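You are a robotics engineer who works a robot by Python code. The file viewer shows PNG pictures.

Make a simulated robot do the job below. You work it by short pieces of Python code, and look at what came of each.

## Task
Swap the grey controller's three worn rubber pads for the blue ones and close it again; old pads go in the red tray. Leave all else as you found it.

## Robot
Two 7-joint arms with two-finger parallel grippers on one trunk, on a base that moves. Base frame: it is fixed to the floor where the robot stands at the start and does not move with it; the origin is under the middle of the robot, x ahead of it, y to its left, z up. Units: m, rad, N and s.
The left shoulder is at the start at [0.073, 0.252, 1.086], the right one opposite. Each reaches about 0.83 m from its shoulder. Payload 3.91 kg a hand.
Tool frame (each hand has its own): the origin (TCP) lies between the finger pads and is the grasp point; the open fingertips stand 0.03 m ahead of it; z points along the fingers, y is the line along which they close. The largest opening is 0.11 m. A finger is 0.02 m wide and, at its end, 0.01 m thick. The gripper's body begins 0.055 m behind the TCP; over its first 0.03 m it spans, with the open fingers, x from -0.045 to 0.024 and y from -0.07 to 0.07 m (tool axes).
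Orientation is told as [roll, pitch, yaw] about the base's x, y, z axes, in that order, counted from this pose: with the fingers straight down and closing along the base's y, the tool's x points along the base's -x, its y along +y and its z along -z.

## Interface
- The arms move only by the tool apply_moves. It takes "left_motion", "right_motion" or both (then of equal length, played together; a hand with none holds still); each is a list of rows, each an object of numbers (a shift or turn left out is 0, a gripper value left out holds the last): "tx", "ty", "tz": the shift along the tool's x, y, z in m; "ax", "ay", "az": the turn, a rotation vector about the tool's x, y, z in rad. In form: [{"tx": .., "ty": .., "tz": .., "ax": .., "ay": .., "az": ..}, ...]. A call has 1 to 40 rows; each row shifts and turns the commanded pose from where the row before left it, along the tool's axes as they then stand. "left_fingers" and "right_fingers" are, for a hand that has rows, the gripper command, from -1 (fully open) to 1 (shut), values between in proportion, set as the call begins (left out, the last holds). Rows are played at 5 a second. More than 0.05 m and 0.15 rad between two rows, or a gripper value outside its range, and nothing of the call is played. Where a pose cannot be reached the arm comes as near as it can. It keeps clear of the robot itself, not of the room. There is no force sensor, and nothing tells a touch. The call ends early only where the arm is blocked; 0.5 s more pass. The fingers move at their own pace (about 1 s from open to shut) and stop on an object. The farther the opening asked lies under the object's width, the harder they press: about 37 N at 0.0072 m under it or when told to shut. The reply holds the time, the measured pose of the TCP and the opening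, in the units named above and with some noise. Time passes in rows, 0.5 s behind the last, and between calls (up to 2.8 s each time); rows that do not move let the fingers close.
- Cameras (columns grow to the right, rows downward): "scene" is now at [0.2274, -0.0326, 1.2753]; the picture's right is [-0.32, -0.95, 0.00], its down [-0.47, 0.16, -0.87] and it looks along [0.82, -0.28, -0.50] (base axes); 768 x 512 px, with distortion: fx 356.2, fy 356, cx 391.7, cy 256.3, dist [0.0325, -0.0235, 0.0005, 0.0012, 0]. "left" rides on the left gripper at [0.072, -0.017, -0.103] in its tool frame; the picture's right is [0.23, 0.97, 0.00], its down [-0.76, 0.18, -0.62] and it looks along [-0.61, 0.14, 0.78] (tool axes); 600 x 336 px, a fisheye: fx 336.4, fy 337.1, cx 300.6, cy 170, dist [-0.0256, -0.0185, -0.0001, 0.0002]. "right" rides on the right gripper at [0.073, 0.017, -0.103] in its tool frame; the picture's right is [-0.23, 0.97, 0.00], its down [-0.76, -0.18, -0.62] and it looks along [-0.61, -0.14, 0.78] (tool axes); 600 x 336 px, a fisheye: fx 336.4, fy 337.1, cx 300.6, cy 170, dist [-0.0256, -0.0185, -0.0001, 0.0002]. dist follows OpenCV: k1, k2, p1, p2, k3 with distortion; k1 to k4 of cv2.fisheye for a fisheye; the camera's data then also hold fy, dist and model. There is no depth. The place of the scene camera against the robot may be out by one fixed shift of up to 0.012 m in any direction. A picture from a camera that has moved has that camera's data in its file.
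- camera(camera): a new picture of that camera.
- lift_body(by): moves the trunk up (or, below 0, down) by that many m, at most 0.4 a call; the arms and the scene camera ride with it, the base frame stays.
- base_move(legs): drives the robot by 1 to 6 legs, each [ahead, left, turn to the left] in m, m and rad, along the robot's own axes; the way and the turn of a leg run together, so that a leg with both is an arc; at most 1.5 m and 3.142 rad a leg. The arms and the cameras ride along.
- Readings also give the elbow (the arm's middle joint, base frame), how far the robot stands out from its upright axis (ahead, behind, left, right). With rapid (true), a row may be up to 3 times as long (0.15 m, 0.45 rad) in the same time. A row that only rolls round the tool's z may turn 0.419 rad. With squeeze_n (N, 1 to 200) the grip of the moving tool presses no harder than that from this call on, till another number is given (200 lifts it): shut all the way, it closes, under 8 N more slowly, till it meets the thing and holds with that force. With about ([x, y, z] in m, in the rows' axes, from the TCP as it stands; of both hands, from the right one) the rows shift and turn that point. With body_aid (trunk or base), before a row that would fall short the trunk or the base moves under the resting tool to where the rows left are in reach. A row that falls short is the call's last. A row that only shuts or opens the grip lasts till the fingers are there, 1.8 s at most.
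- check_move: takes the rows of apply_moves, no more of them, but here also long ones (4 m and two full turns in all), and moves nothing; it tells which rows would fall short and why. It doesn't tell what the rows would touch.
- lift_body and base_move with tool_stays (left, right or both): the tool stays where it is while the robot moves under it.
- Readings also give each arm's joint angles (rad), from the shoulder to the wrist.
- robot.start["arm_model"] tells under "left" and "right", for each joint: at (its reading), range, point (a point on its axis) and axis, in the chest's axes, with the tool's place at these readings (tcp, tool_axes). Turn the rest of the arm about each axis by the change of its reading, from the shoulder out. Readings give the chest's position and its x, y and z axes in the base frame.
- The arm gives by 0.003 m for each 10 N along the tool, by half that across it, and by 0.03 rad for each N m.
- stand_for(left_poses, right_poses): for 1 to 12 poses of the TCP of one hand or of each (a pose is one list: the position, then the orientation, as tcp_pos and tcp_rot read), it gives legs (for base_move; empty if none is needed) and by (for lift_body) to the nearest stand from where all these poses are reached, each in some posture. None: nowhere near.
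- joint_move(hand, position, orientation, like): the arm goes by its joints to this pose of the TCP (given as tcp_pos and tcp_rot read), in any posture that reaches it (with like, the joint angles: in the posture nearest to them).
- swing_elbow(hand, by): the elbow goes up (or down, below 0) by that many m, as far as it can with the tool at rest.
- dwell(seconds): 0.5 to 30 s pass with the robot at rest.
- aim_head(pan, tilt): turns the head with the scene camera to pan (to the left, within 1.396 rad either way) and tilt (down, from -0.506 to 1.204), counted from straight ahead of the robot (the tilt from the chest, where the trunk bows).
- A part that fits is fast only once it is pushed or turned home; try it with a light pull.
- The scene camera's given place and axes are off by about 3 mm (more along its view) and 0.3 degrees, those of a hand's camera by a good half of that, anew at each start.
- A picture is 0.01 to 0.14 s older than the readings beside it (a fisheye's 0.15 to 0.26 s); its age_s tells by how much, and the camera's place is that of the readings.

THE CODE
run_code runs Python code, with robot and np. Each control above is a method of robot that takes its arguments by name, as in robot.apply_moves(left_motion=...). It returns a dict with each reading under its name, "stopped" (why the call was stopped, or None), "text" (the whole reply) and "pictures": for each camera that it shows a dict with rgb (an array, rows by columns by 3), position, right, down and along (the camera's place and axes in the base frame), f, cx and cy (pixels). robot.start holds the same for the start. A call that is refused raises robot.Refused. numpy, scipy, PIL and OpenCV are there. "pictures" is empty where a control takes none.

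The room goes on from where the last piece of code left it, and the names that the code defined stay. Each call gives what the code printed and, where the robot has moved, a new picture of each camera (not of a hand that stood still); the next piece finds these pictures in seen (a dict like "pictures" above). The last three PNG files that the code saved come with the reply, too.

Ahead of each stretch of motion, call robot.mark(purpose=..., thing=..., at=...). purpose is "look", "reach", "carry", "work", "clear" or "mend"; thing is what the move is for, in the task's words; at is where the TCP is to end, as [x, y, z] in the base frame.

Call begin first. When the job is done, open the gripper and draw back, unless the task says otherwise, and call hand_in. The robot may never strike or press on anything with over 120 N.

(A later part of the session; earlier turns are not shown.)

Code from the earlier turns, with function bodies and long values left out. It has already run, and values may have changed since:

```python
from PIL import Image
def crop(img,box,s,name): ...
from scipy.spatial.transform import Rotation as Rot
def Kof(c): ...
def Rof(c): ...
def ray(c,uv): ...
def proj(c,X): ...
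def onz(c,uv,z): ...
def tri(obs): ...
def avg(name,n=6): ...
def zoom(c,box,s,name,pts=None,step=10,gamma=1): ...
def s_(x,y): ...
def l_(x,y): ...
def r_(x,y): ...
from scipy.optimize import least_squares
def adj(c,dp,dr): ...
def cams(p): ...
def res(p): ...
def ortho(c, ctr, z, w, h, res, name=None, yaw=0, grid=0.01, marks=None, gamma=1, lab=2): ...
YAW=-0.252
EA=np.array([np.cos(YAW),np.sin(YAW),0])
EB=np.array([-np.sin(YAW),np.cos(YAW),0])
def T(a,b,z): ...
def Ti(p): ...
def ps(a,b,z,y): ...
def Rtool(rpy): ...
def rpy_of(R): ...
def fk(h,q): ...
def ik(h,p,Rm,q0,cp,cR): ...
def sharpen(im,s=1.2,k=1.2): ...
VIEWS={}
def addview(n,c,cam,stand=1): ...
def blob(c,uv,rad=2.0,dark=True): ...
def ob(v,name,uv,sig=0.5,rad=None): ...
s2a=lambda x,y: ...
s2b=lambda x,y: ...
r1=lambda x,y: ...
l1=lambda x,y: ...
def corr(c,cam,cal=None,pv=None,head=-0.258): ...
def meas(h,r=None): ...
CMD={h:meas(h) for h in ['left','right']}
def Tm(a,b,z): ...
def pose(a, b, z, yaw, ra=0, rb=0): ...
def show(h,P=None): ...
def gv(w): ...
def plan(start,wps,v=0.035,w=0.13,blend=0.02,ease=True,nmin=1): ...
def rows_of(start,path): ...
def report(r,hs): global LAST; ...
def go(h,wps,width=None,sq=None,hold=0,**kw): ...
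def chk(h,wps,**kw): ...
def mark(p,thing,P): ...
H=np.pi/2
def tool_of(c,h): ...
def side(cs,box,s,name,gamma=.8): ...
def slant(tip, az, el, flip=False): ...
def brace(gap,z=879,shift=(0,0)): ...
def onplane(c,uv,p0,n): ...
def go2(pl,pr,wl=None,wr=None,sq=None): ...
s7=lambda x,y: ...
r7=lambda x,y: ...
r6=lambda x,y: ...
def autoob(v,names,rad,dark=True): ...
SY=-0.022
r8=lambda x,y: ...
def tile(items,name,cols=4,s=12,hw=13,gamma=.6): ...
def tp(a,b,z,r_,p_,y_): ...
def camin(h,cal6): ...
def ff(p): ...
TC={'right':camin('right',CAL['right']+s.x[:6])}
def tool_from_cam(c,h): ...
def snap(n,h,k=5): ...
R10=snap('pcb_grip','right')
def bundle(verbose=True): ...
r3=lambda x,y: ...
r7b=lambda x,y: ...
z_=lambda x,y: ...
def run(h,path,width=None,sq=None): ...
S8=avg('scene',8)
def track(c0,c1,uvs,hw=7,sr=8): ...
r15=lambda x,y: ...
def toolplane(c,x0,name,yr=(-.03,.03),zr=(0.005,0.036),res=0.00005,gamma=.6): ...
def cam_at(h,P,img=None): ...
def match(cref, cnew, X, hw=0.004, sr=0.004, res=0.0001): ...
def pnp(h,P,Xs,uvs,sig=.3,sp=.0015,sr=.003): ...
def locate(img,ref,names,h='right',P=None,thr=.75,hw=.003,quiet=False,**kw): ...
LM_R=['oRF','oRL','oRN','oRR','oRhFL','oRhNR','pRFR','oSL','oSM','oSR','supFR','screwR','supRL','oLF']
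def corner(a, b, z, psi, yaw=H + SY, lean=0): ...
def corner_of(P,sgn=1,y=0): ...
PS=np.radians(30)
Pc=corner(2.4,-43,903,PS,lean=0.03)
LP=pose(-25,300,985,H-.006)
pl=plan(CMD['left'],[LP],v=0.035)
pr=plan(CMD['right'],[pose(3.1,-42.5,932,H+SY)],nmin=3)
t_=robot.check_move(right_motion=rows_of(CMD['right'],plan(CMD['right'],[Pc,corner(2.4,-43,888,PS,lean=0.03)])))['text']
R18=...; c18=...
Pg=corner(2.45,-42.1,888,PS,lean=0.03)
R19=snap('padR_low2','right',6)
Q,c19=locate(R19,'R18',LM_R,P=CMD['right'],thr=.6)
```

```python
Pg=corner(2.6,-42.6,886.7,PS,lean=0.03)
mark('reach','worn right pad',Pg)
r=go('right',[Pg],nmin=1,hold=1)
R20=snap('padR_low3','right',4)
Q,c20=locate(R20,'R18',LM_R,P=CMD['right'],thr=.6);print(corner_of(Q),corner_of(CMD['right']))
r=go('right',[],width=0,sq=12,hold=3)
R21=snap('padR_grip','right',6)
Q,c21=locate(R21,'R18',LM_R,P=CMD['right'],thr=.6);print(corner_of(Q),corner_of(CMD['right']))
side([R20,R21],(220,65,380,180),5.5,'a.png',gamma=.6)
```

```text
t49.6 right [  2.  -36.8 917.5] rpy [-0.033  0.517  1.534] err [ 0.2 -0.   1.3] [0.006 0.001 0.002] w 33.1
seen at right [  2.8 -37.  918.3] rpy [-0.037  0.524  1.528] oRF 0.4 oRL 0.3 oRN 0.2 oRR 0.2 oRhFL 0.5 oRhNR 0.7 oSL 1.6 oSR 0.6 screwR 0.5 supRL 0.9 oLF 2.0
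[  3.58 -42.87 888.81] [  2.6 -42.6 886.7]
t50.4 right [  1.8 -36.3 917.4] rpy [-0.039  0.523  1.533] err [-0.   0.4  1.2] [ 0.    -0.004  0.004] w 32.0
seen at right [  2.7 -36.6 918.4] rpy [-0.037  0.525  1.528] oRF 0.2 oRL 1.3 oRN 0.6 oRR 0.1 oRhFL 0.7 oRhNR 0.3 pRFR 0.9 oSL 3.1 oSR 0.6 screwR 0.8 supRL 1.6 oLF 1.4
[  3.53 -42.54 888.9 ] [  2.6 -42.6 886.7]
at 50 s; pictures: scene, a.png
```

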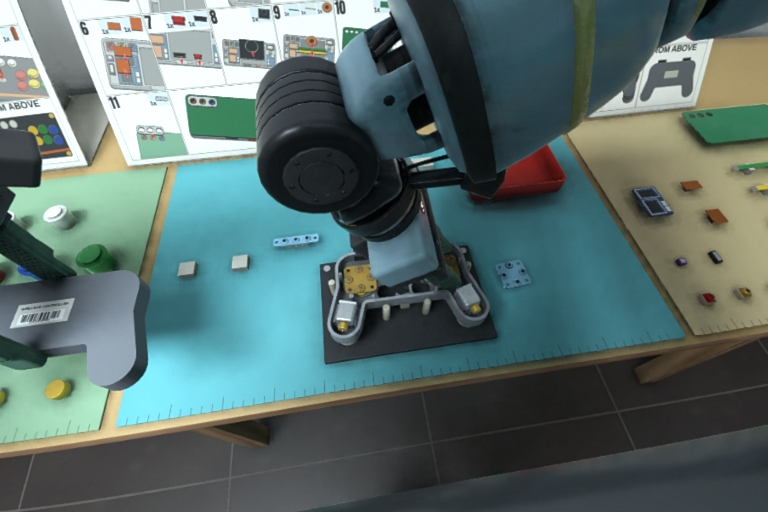

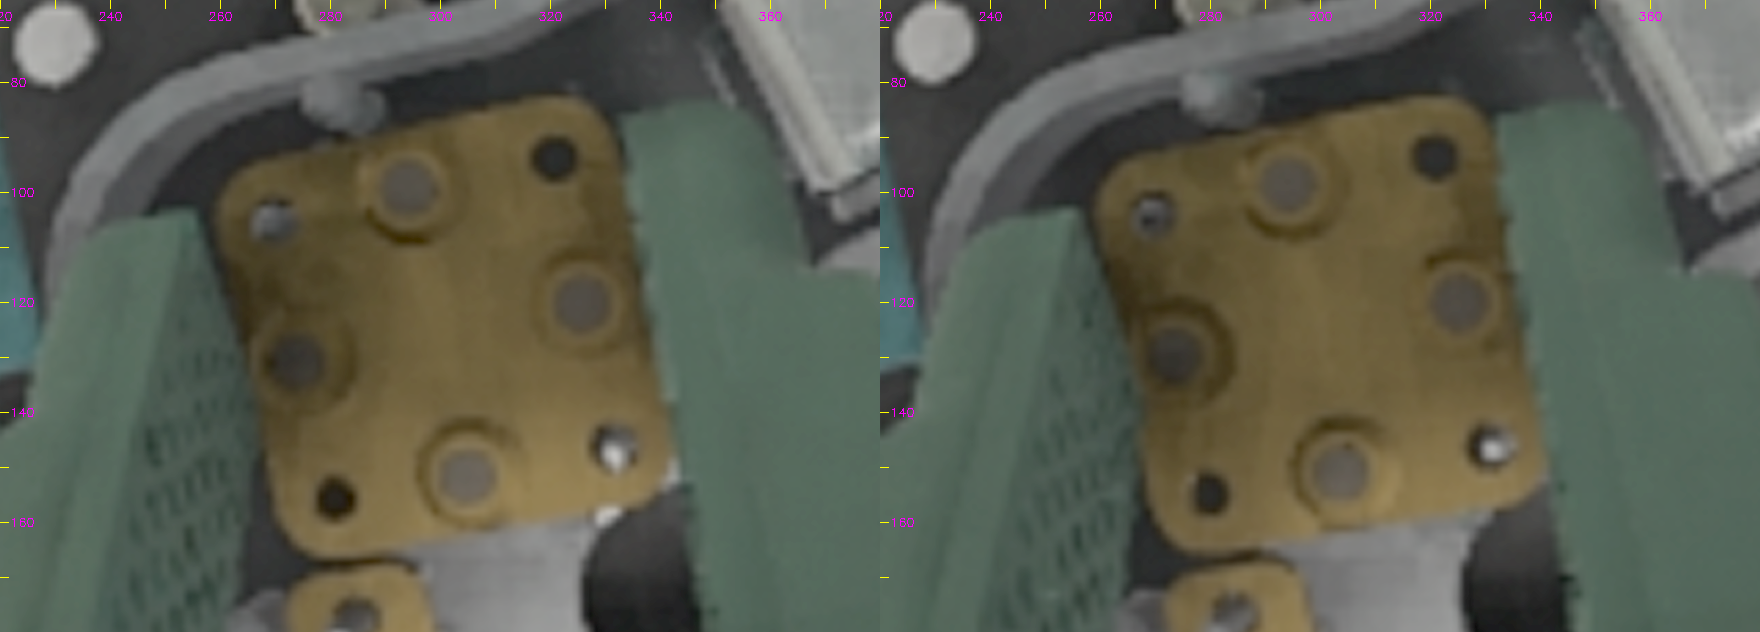

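```python
S10=avg('scene',4)
Pu=corner(2.9,-42.6,902,PS,lean=0.03)
mark('carry','worn right pad',Pu)
r=go('right',[Pu],nmin=4,hold=1)
R22=snap('padR_up','right',6);S11=avg('scene',4)
zoom(R22,(200,30,400,180),6.5,'a.png',gamma=.6)
side([S8,S10,S11],(315,235,375,350),7,'b.png')
```

```text
t51.9 right [  2.4 -37.3 930.7] rpy [-0.033  0.521  1.534] err [ 0.2 -0.6 -0.8] [0.002 0.001 0.002] w 14.7
at 52 s; pictures: scene, right, a.png, b.png
```

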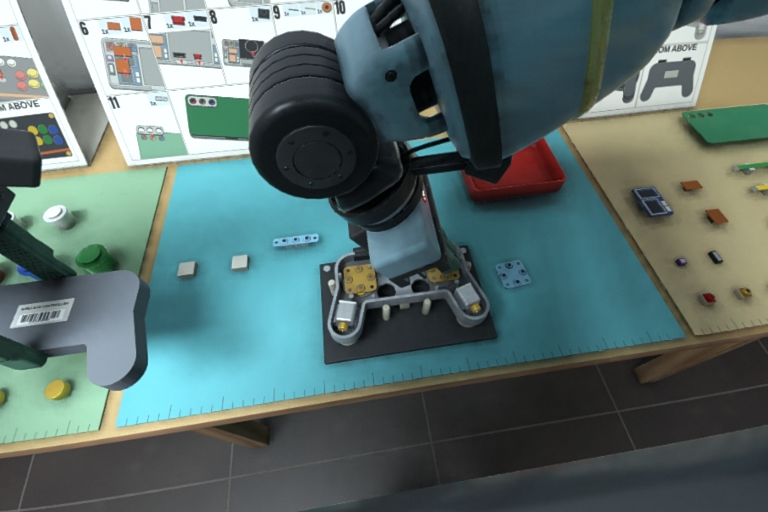

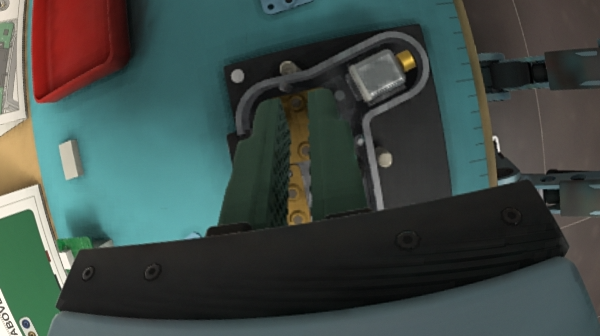

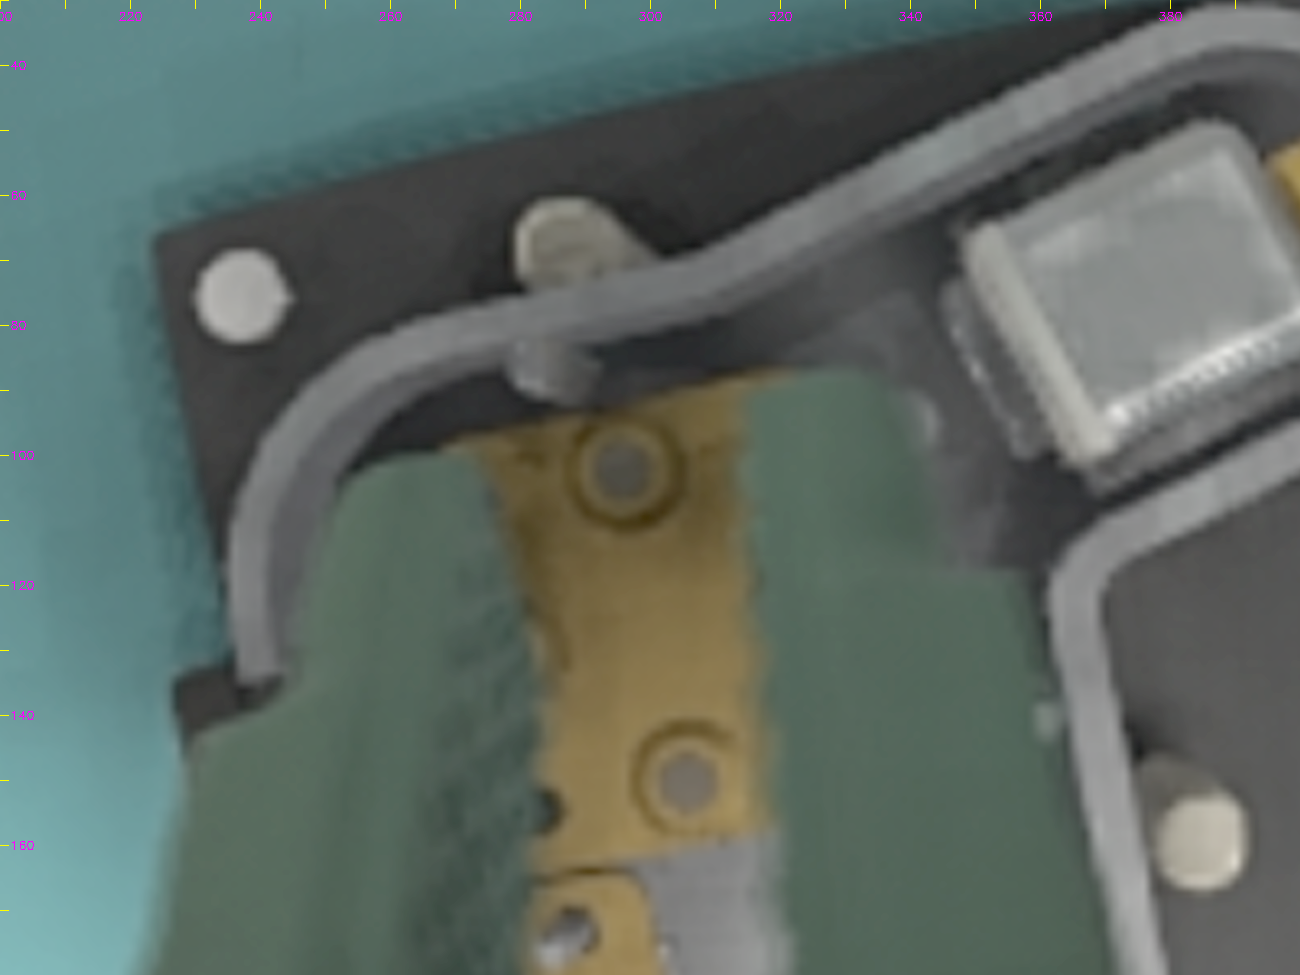

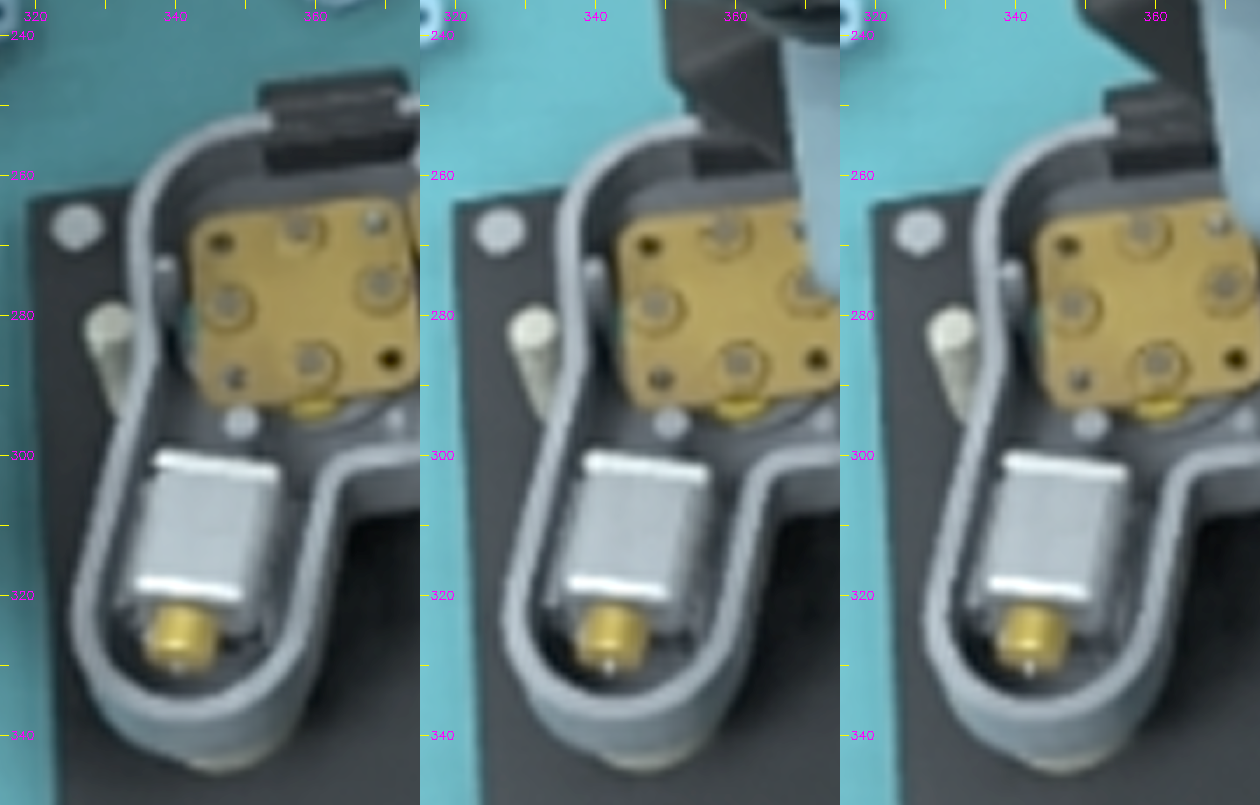

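```python
def opening(c):
    pass
a_=robot.camera(camera='right')['pictures']['right']
toolplane(R22,0.0085,'a.png',yr=(-.034,.034),zr=(0.014,0.034));toolplane(a_,0.0085,'b.png',yr=(-.034,.034),zr=(0.014,0.034));toolplane(R21,0.0085,'c.png',yr=(-.034,.034),zr=(0.014,0.034))
Image.fromarray(np.vstack([np.array(Image.open(n)) for n in ('a.png','b.png','c.png')])).save('a.png')
import os;os.remove('b.png')
zoom(R21,(240,90,290,160),16,'c.png',gamma=.5)
zoom(R10,(340,95,420,140),14,'b.png',gamma=.45)
```

```text
at 52 s; pictures: a.png, c.png, b.png
```

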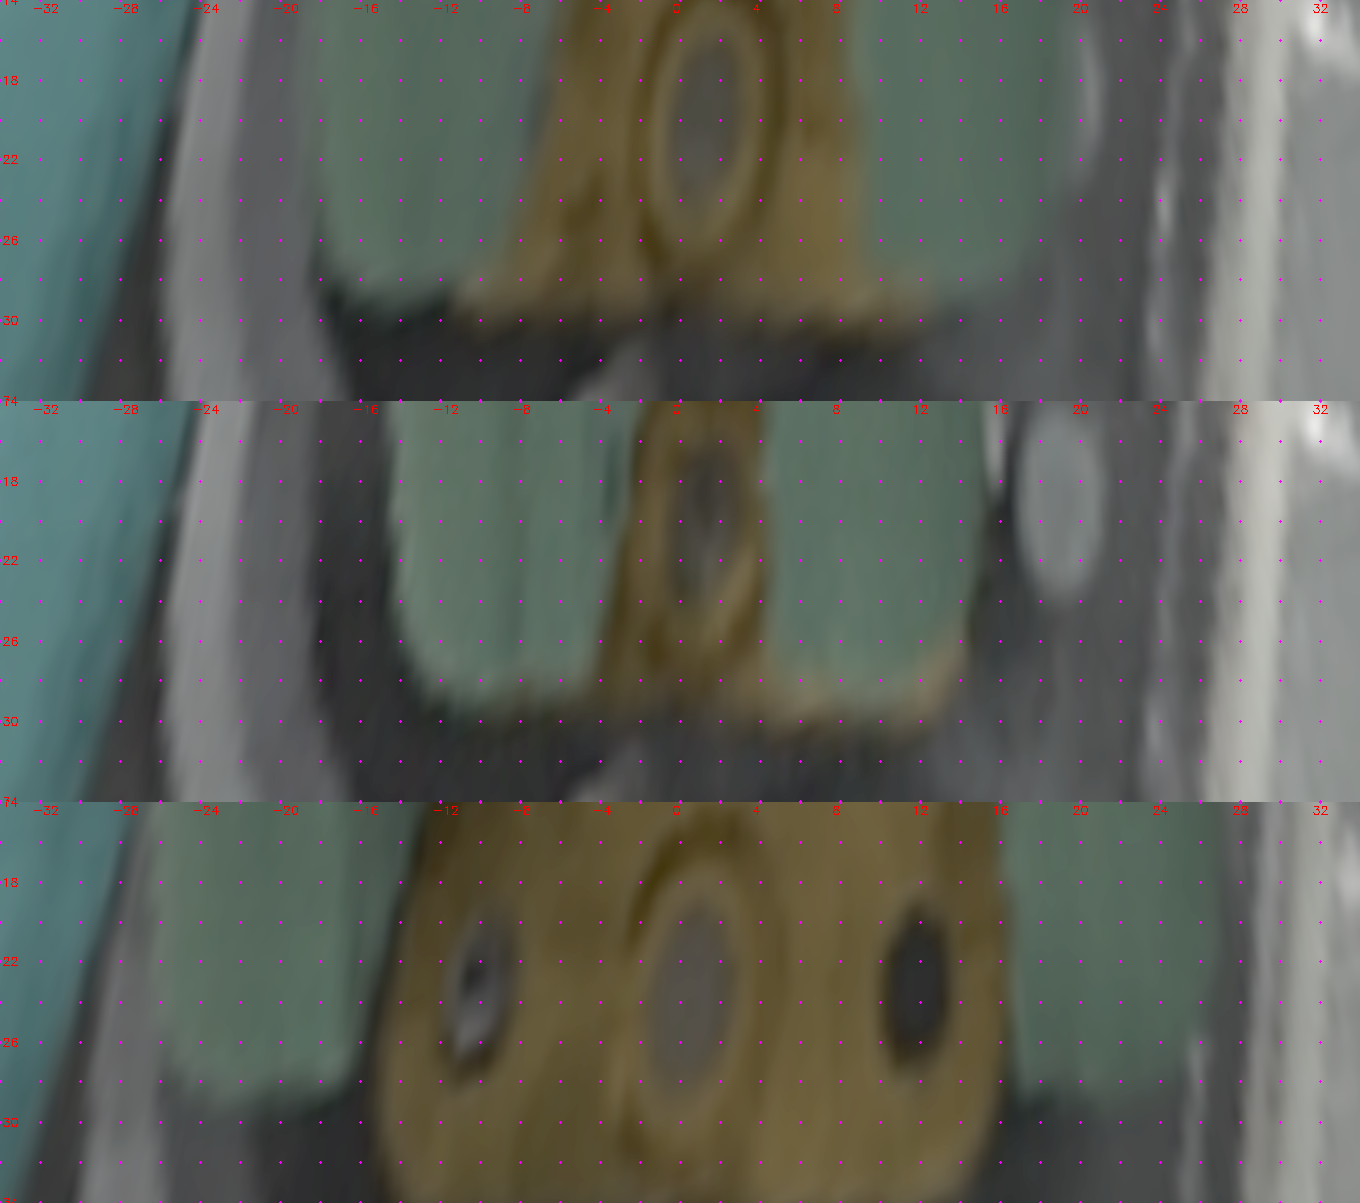

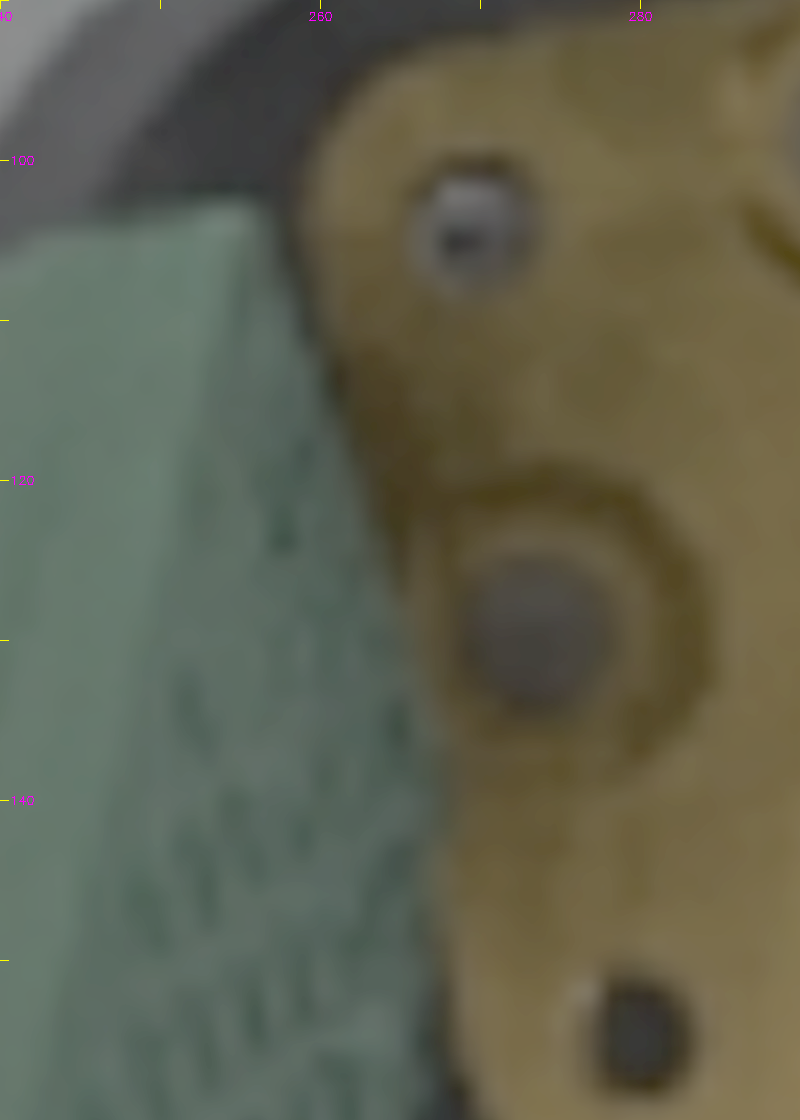

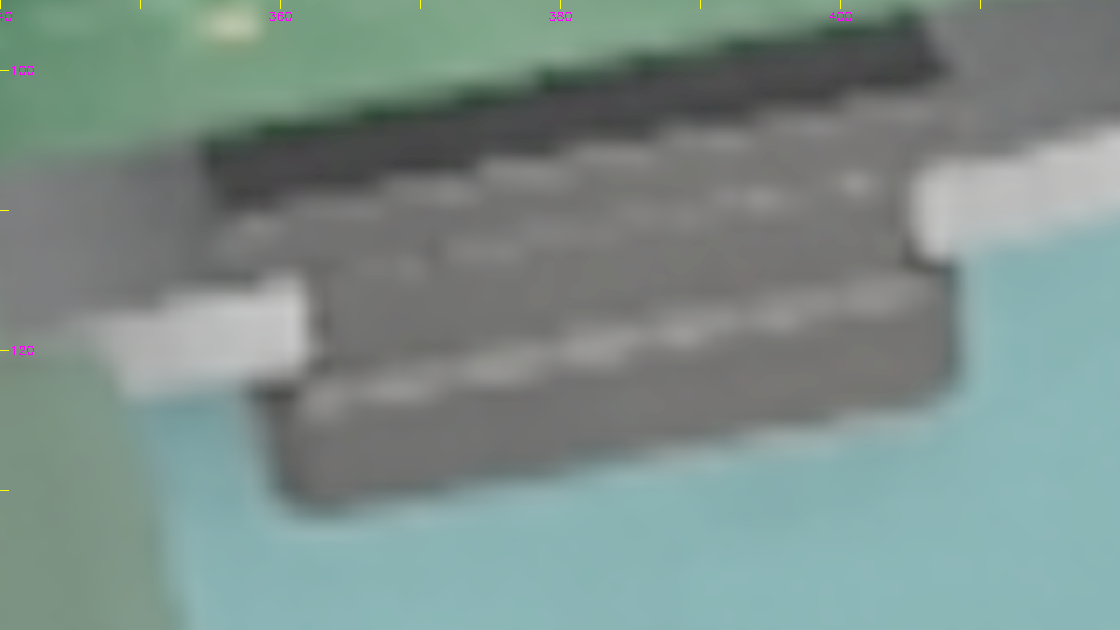

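```python
R23=avg('right',10)
LM_S=['oRR','oRL','oSR','oSM','supFR','fpinR','spinR','rimRR']
Q,c23=locate(R23,'R18',LM_R+['screwR'],P=CMD['right'],thr=.6)
ortho(c23,Tm(4,-45,0),0.887,0.06,0.075,0.00008,'a.png',YAW,gamma=.45,grid=.005)
ortho(VIEWS['R16']['cc'],Tm(4,-45,0),0.887,0.06,0.075,0.00008,'b.png',YAW,gamma=.45,grid=.005)
Image.fromarray(np.hstack([np.array(Image.open(n)) for n in ('a.png','b.png')])).save('a.png')
ortho(VIEWS['S8']['cc'],Tm(4,0,0),0.887,0.15,0.075,0.0001,'b.png',YAW,gamma=.6,grid=.005);
```

```text
seen at right [  2.6 -37.6 931.5] rpy [-0.036  0.522  1.532] oSL 1.3 oSM 0.9 screwR 0.1 supRL 1.7 oLF 0.3 screwR 0.1
at 52 s; pictures: a.png, b.png
```

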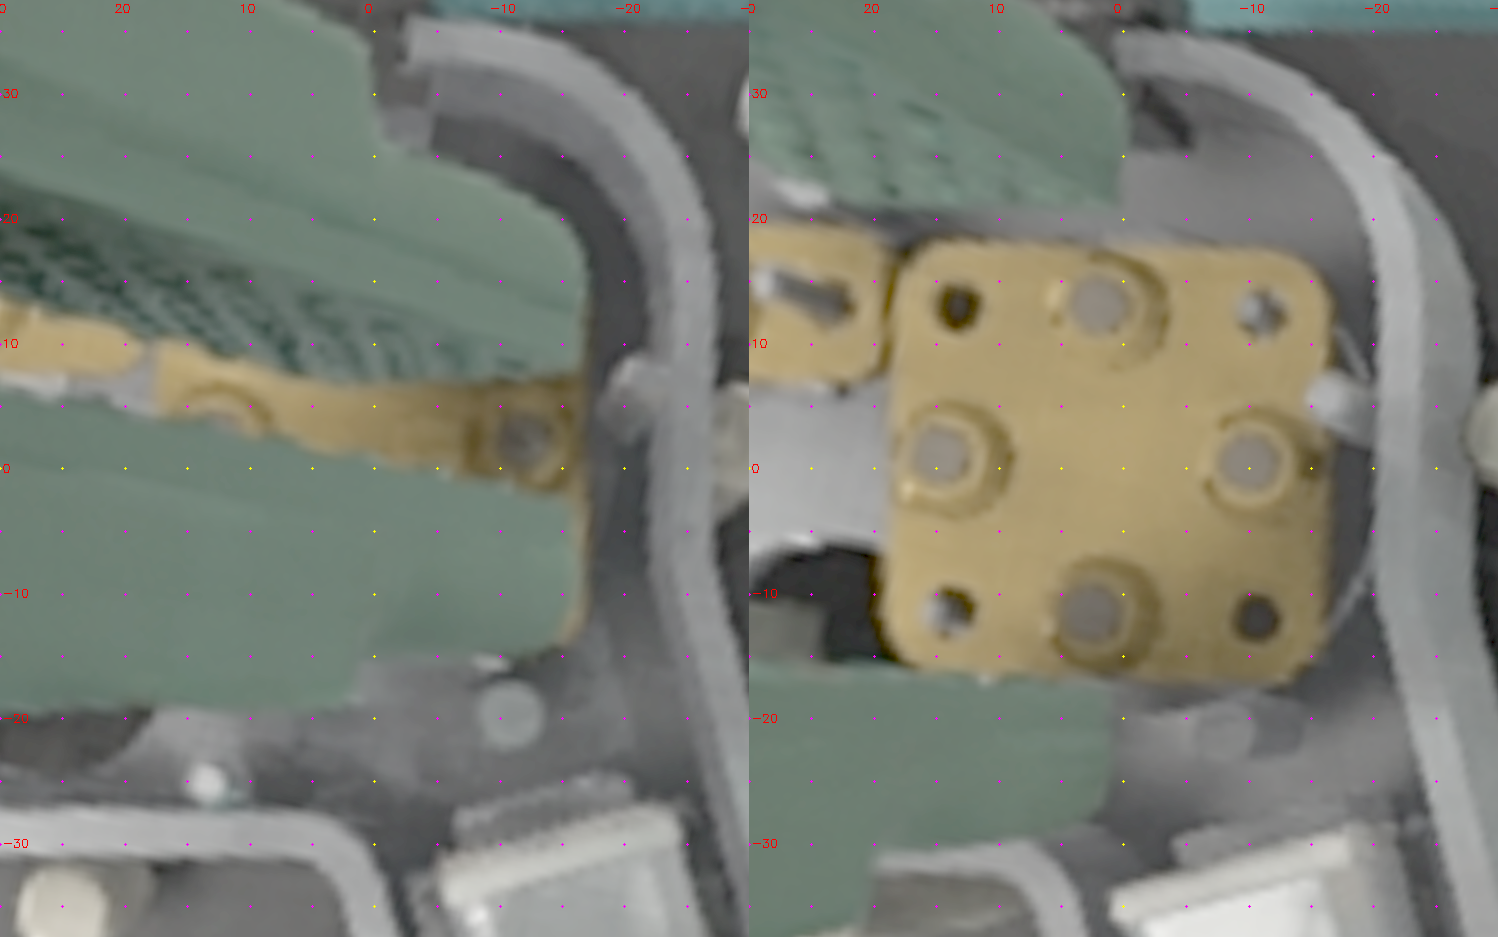

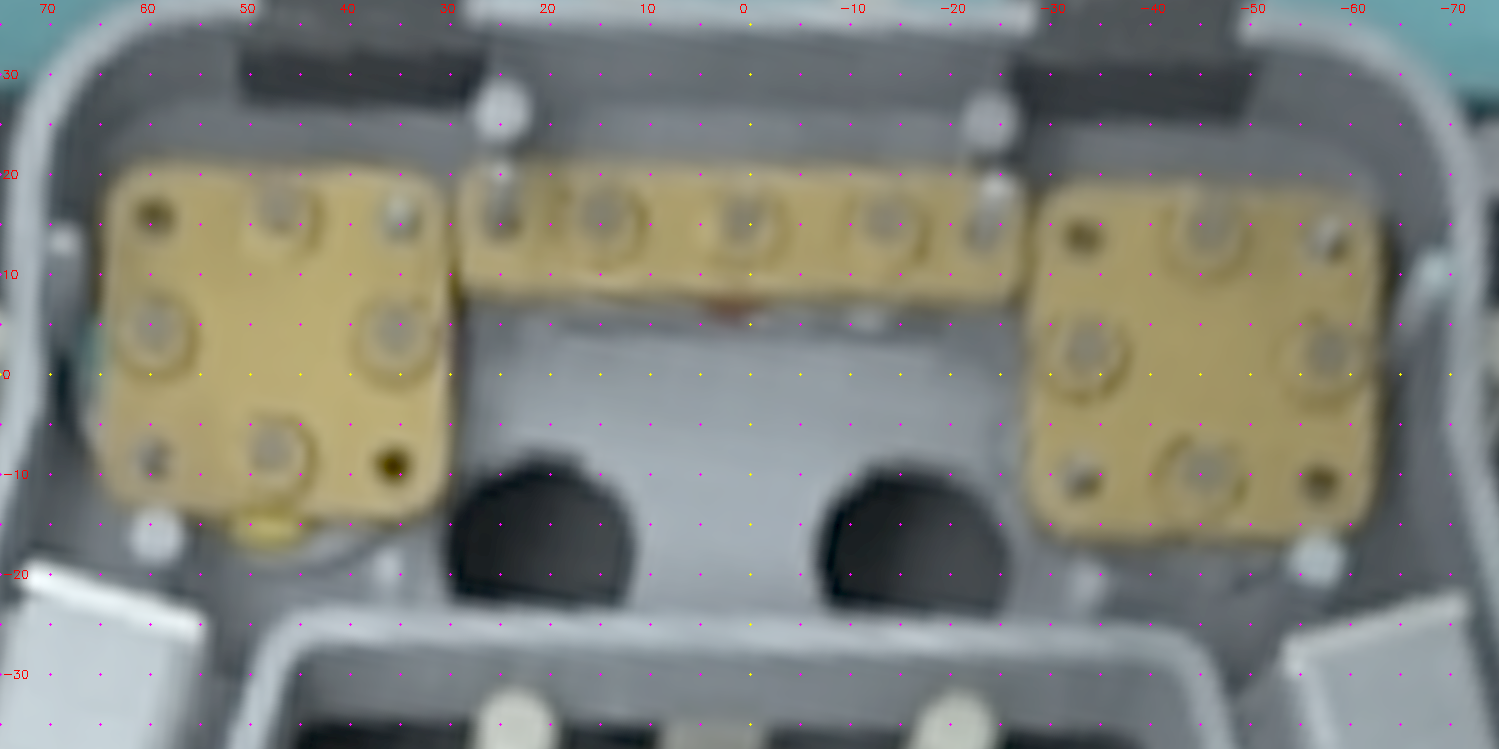

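```python
PS=np.radians(35);LN=0.045
Pc=corner(3.3,-43.5,898,PS,lean=LN)
mark('mend','worn right pad',corner(3.9,-43.5,887,PS,lean=LN))
r=go('right',[Pc],width=35,sq=37,nmin=3,hold=2)
R24=snap('padR_pre3','right',8)
PADR=['oRF','oRL','oRN','oRR','oRhFL','oRhNR']
Q,c24=locate(R24,'R18',PADR,P=CMD['right'],thr=.6);print(corner_of(Q),corner_of(CMD['right']))
Q2,_=locate(R24,'R18',['spinR','pRFR','oSR','oSM','oSL','oLF'],P=CMD['right'],thr=.6);print(corner_of(Q2))
zoom(R24,(220,60,380,190),8,'a.png',gamma=.6)
```

```text
t53.6 right [  2.6 -35.  926.7] rpy [-0.051  0.612  1.518] err [ 0.4  0.1 -0.2] [-0.002  0.003 -0.002] w 35.1
seen at right [  1.7 -35.6 927.7] rpy [-0.055  0.61   1.515] oRF 0.2 oRL 0.1 oRN 0.4 oRR 0.1 oRhFL 0.1 oRhNR 0.4
[  2.78 -44.04 898.86] [  3.3 -43.5 898. ]
seen at right [  1.3 -35.5 929.8] rpy [-0.056  0.61   1.515] spinR 0.6 pRFR 0.2 oSR 1.8 oSL 0.9 oLF 0.1
[  2.41 -43.91 900.91]
at 54 s; pictures: scene, right, a.png
```

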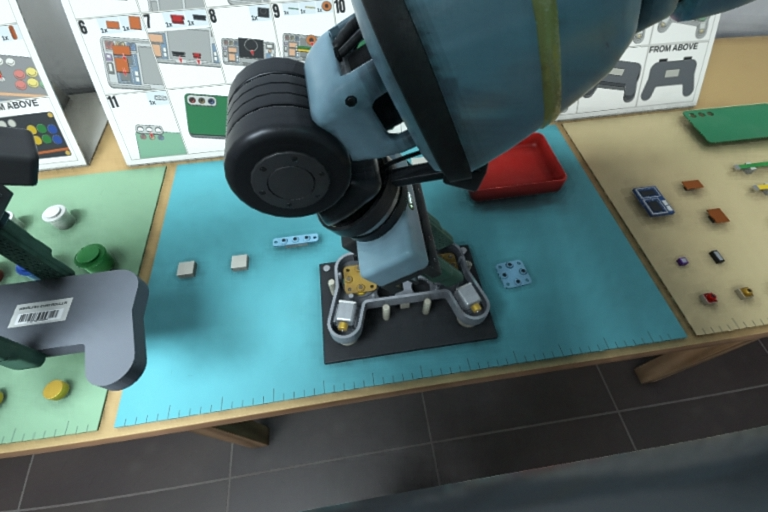

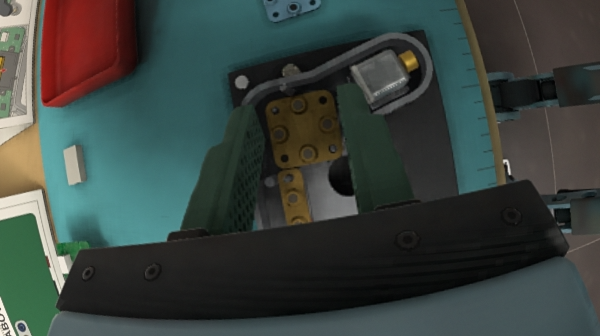

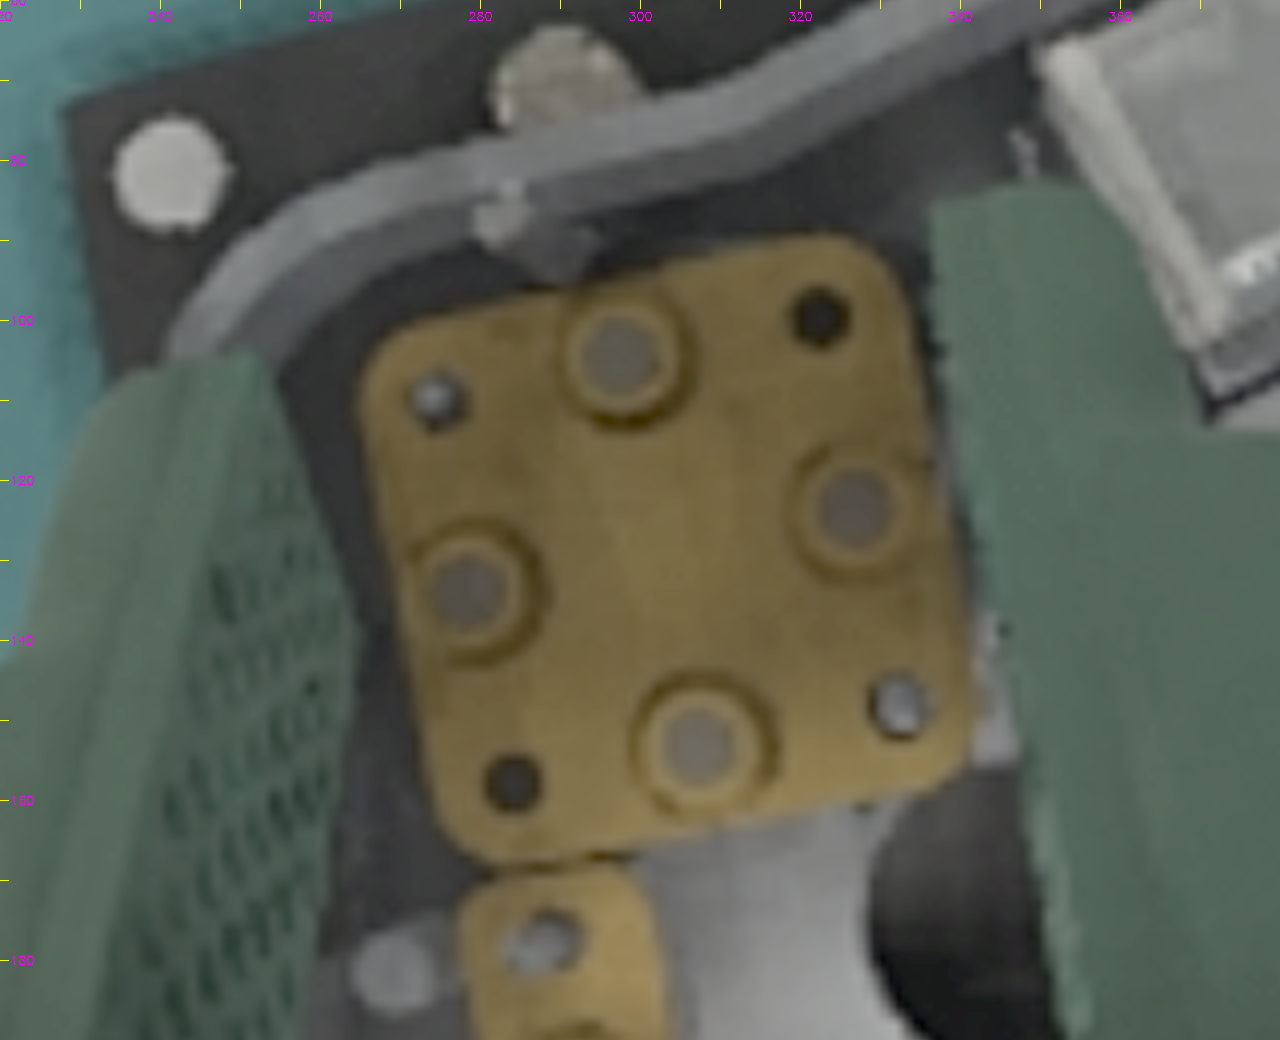

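```python
SQ=np.array([[12,0,0],[0,12,0],[-12,0,0],[0,-12,0],[12,12,-1.8],[-12,-12,-1.8],[12,-12,-1.8],[-12,12,-1.8]])/1000.   # F L N R, holes FL NR FR NL
def fitpart(c,model,uvs,p0,yaw0,sz=.001,st=.01,sig=.25):
    uvs=np.array(uvs,float)
    def X(p): return p0+p[:3]+model@(Rot.from_rotvec([p[3],p[4],0])*Rot.from_euler('z',YAW+yaw0+p[5])).as_matrix().T
    def f(p): return np.r_[((proj(c,X(p))-uvs)/sig).ravel(),p[2]/sz,p[3:5]/st]
    s=least_squares(f,np.zeros(6),x_scale=.001,loss='soft_l1');p=s.x
    return p0+p[:3],yaw0+p[5],np.array([p[3:5]@EA[:2],p[3:5]@EB[:2]]),np.linalg.norm(proj(c,X(p))-uvs,axis=1)
z8=lambda x,y:(220+x/8,60+y/8)
uv=[blob(R24,z8(467,592),5),blob(R24,z8(700,745),5,None) if 0 else z8(700,745),z8(856,510),z8(622,356),blob(R24,z8(513,782),3.6),blob(R24,z8(821,318),3.6)]
uv[0]=z8(468,592)
cc=cam_at('right',CMD['right'],R24)
p_,y_,t_,e_=fitpart(cc,SQ[:6],uv,Tm(4,-44.7,891.1),SY,sz=.003);print(np.round(Ti(p_)*1000,2),y_,t_,e_)
t=TC['right']
for u,s in ((z8(357,632),-1),(z8(257,353),-1)): print(onplane(t,u,np.array([0,s*.0184,0]),np.array([0,1.,0]))*1000)
```

```text
[  4.67 -44.15 889.89] -0.014809808854855888 [ 0.0015 -0.003 ] [0.1885 0.3252 0.0483 0.0398 0.1247 0.127 ]
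[-10.8256 -18.4     28.2777]
[  8.3093 -18.4     27.7279]
at 54 s; pictures: none, as the robot has not moved
```

```python
addview('R24',R24,'right');VIEWS['R24']['cc']=c24
Pg=corner(4.35,-43.4,886.0,PS,lean=LN)
mark('reach','worn right pad',Pg)
r=go('right',[corner(4.35,-43.4,895.5,PS,lean=LN),Pg],v=0.003,ease=False,hold=1)
R25=snap('padR_low4','right',6)
Q,c25=locate(R25,'R24',PADR,P=CMD['right'],thr=.6);print(corner_of(Q),corner_of(CMD['right']))
Q2,_=locate(R25,'R24',['screwR'],P=CMD['right'],thr=.6);print(corner_of(Q2))
zoom(R25,(220,60,380,190),8,'a.png',gamma=.6)
```

```text
t54.9 right [  3.  -34.3 918.8] rpy [-0.066  0.615  1.51 ] err [-0.3  0.6  3.9] [-0.005 -0.009 -0.001] w 35.1
seen at right [  2.6 -35.9 919.6] rpy [-0.055  0.61   1.516] oRF 0.3 oRL 0.1 oRN 0.2 oRR 0.3 oRhFL 0.4 oRhNR 0.1
[  3.68 -44.32 890.7 ] [  4.35 -43.4  886.  ]
seen at right [  3.9 -37.2 915.7] rpy [-0.055  0.611  1.517] screwR 0.1
[  5.03 -45.68 886.86]
at 55 s; pictures: scene, right, a.png
```

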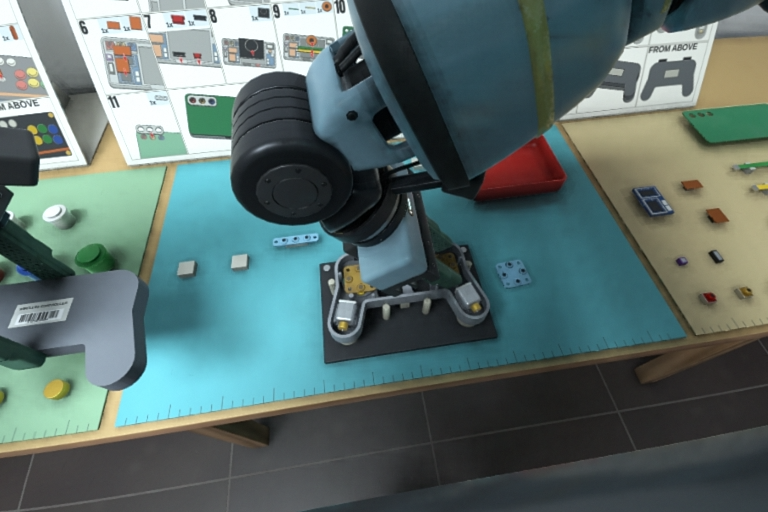

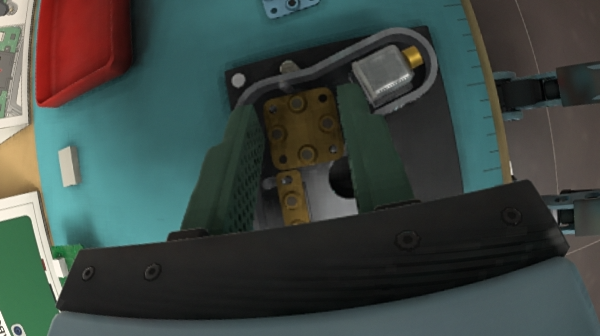

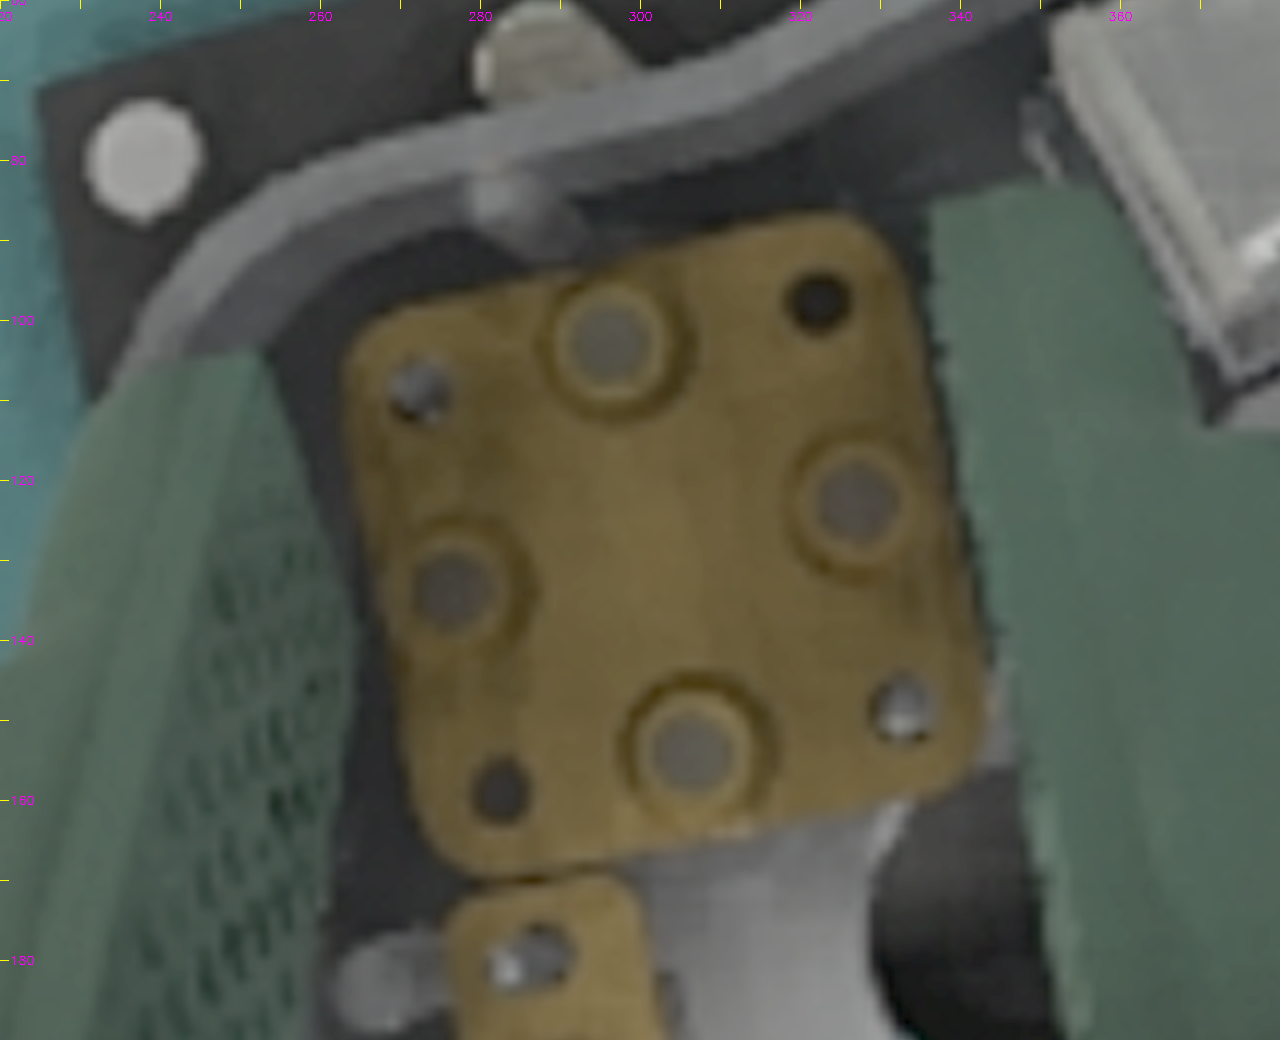

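```python
Pg=corner(3.9,-43.6,886.0,PS,lean=LN)
mark('reach','worn right pad',Pg)
r=go('right',[Pg],width=0,sq=25,hold=4)
R26=snap('padR_grip2','right',6)
Q,c26=locate(R26,'R24',PADR,P=meas('right'),thr=.6,sp=.003);print(corner_of(Q),corner_of(CMD['right']))
zoom(R26,(220,60,380,190),8,'a.png',gamma=.6)
```

```text
t57.7 right [ -6.4 -34.8 918.9] rpy [-0.026  0.619  1.527] err [-9.2  0.4  4. ] [-0.008  0.024 -0.007] w 4.5
Traceback (most recent call last):
  File "code44", line 25, in locate
    Q,e=pnp(h,P,[PT[m[0]] for m in ms],[m[1] for m in ms],**kw)
        ~~~^^^^^^^^^^^^^^^^^^^^^^^^^^^^^^^^^^^^^^^^^^^^^^^^^^^^
  File "code44", line 20, in pnp
    s=least_squares(f,np.zeros(6),x_scale=.001);Q=mk(s.x);return Q,np.linalg.norm(proj(cam_at(h,Q),Xs)-uvs,axis=1)
  File "code44", line 19, in f
    e=(proj(cam_at(h,mk(p)),Xs)-uvs)/sig;return np.r_[(e/(1+(e/2)**2)**.25).ravel(),p[:3]/sp,p[3:]/sr]
       ~~~~^^^^^^^^^^^^^^^^^^^^
  File "code2", line 26, in proj
    return o if X0.ndim>1 else o[0]
                               ~^^^
IndexError: index 0 is out of bounds for axis 0 with size 0
at 58 s; pictures: scene, right
```

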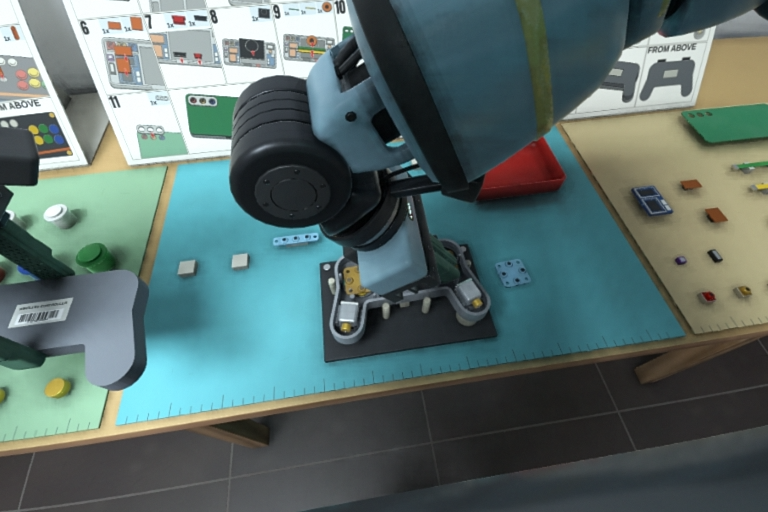

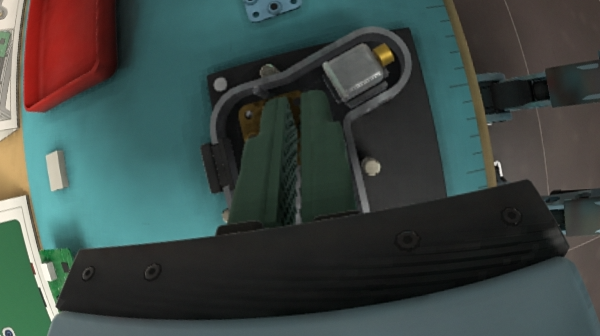

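```python
S12=avg('scene',6);R27=avg('right',6)
side([S11,S12],(310,225,510,360),5.5,'a.png')
zoom(R27,(190,10,430,230),5,'b.png',gamma=.6)
```

```text
at 58 s; pictures: a.png, b.png
```

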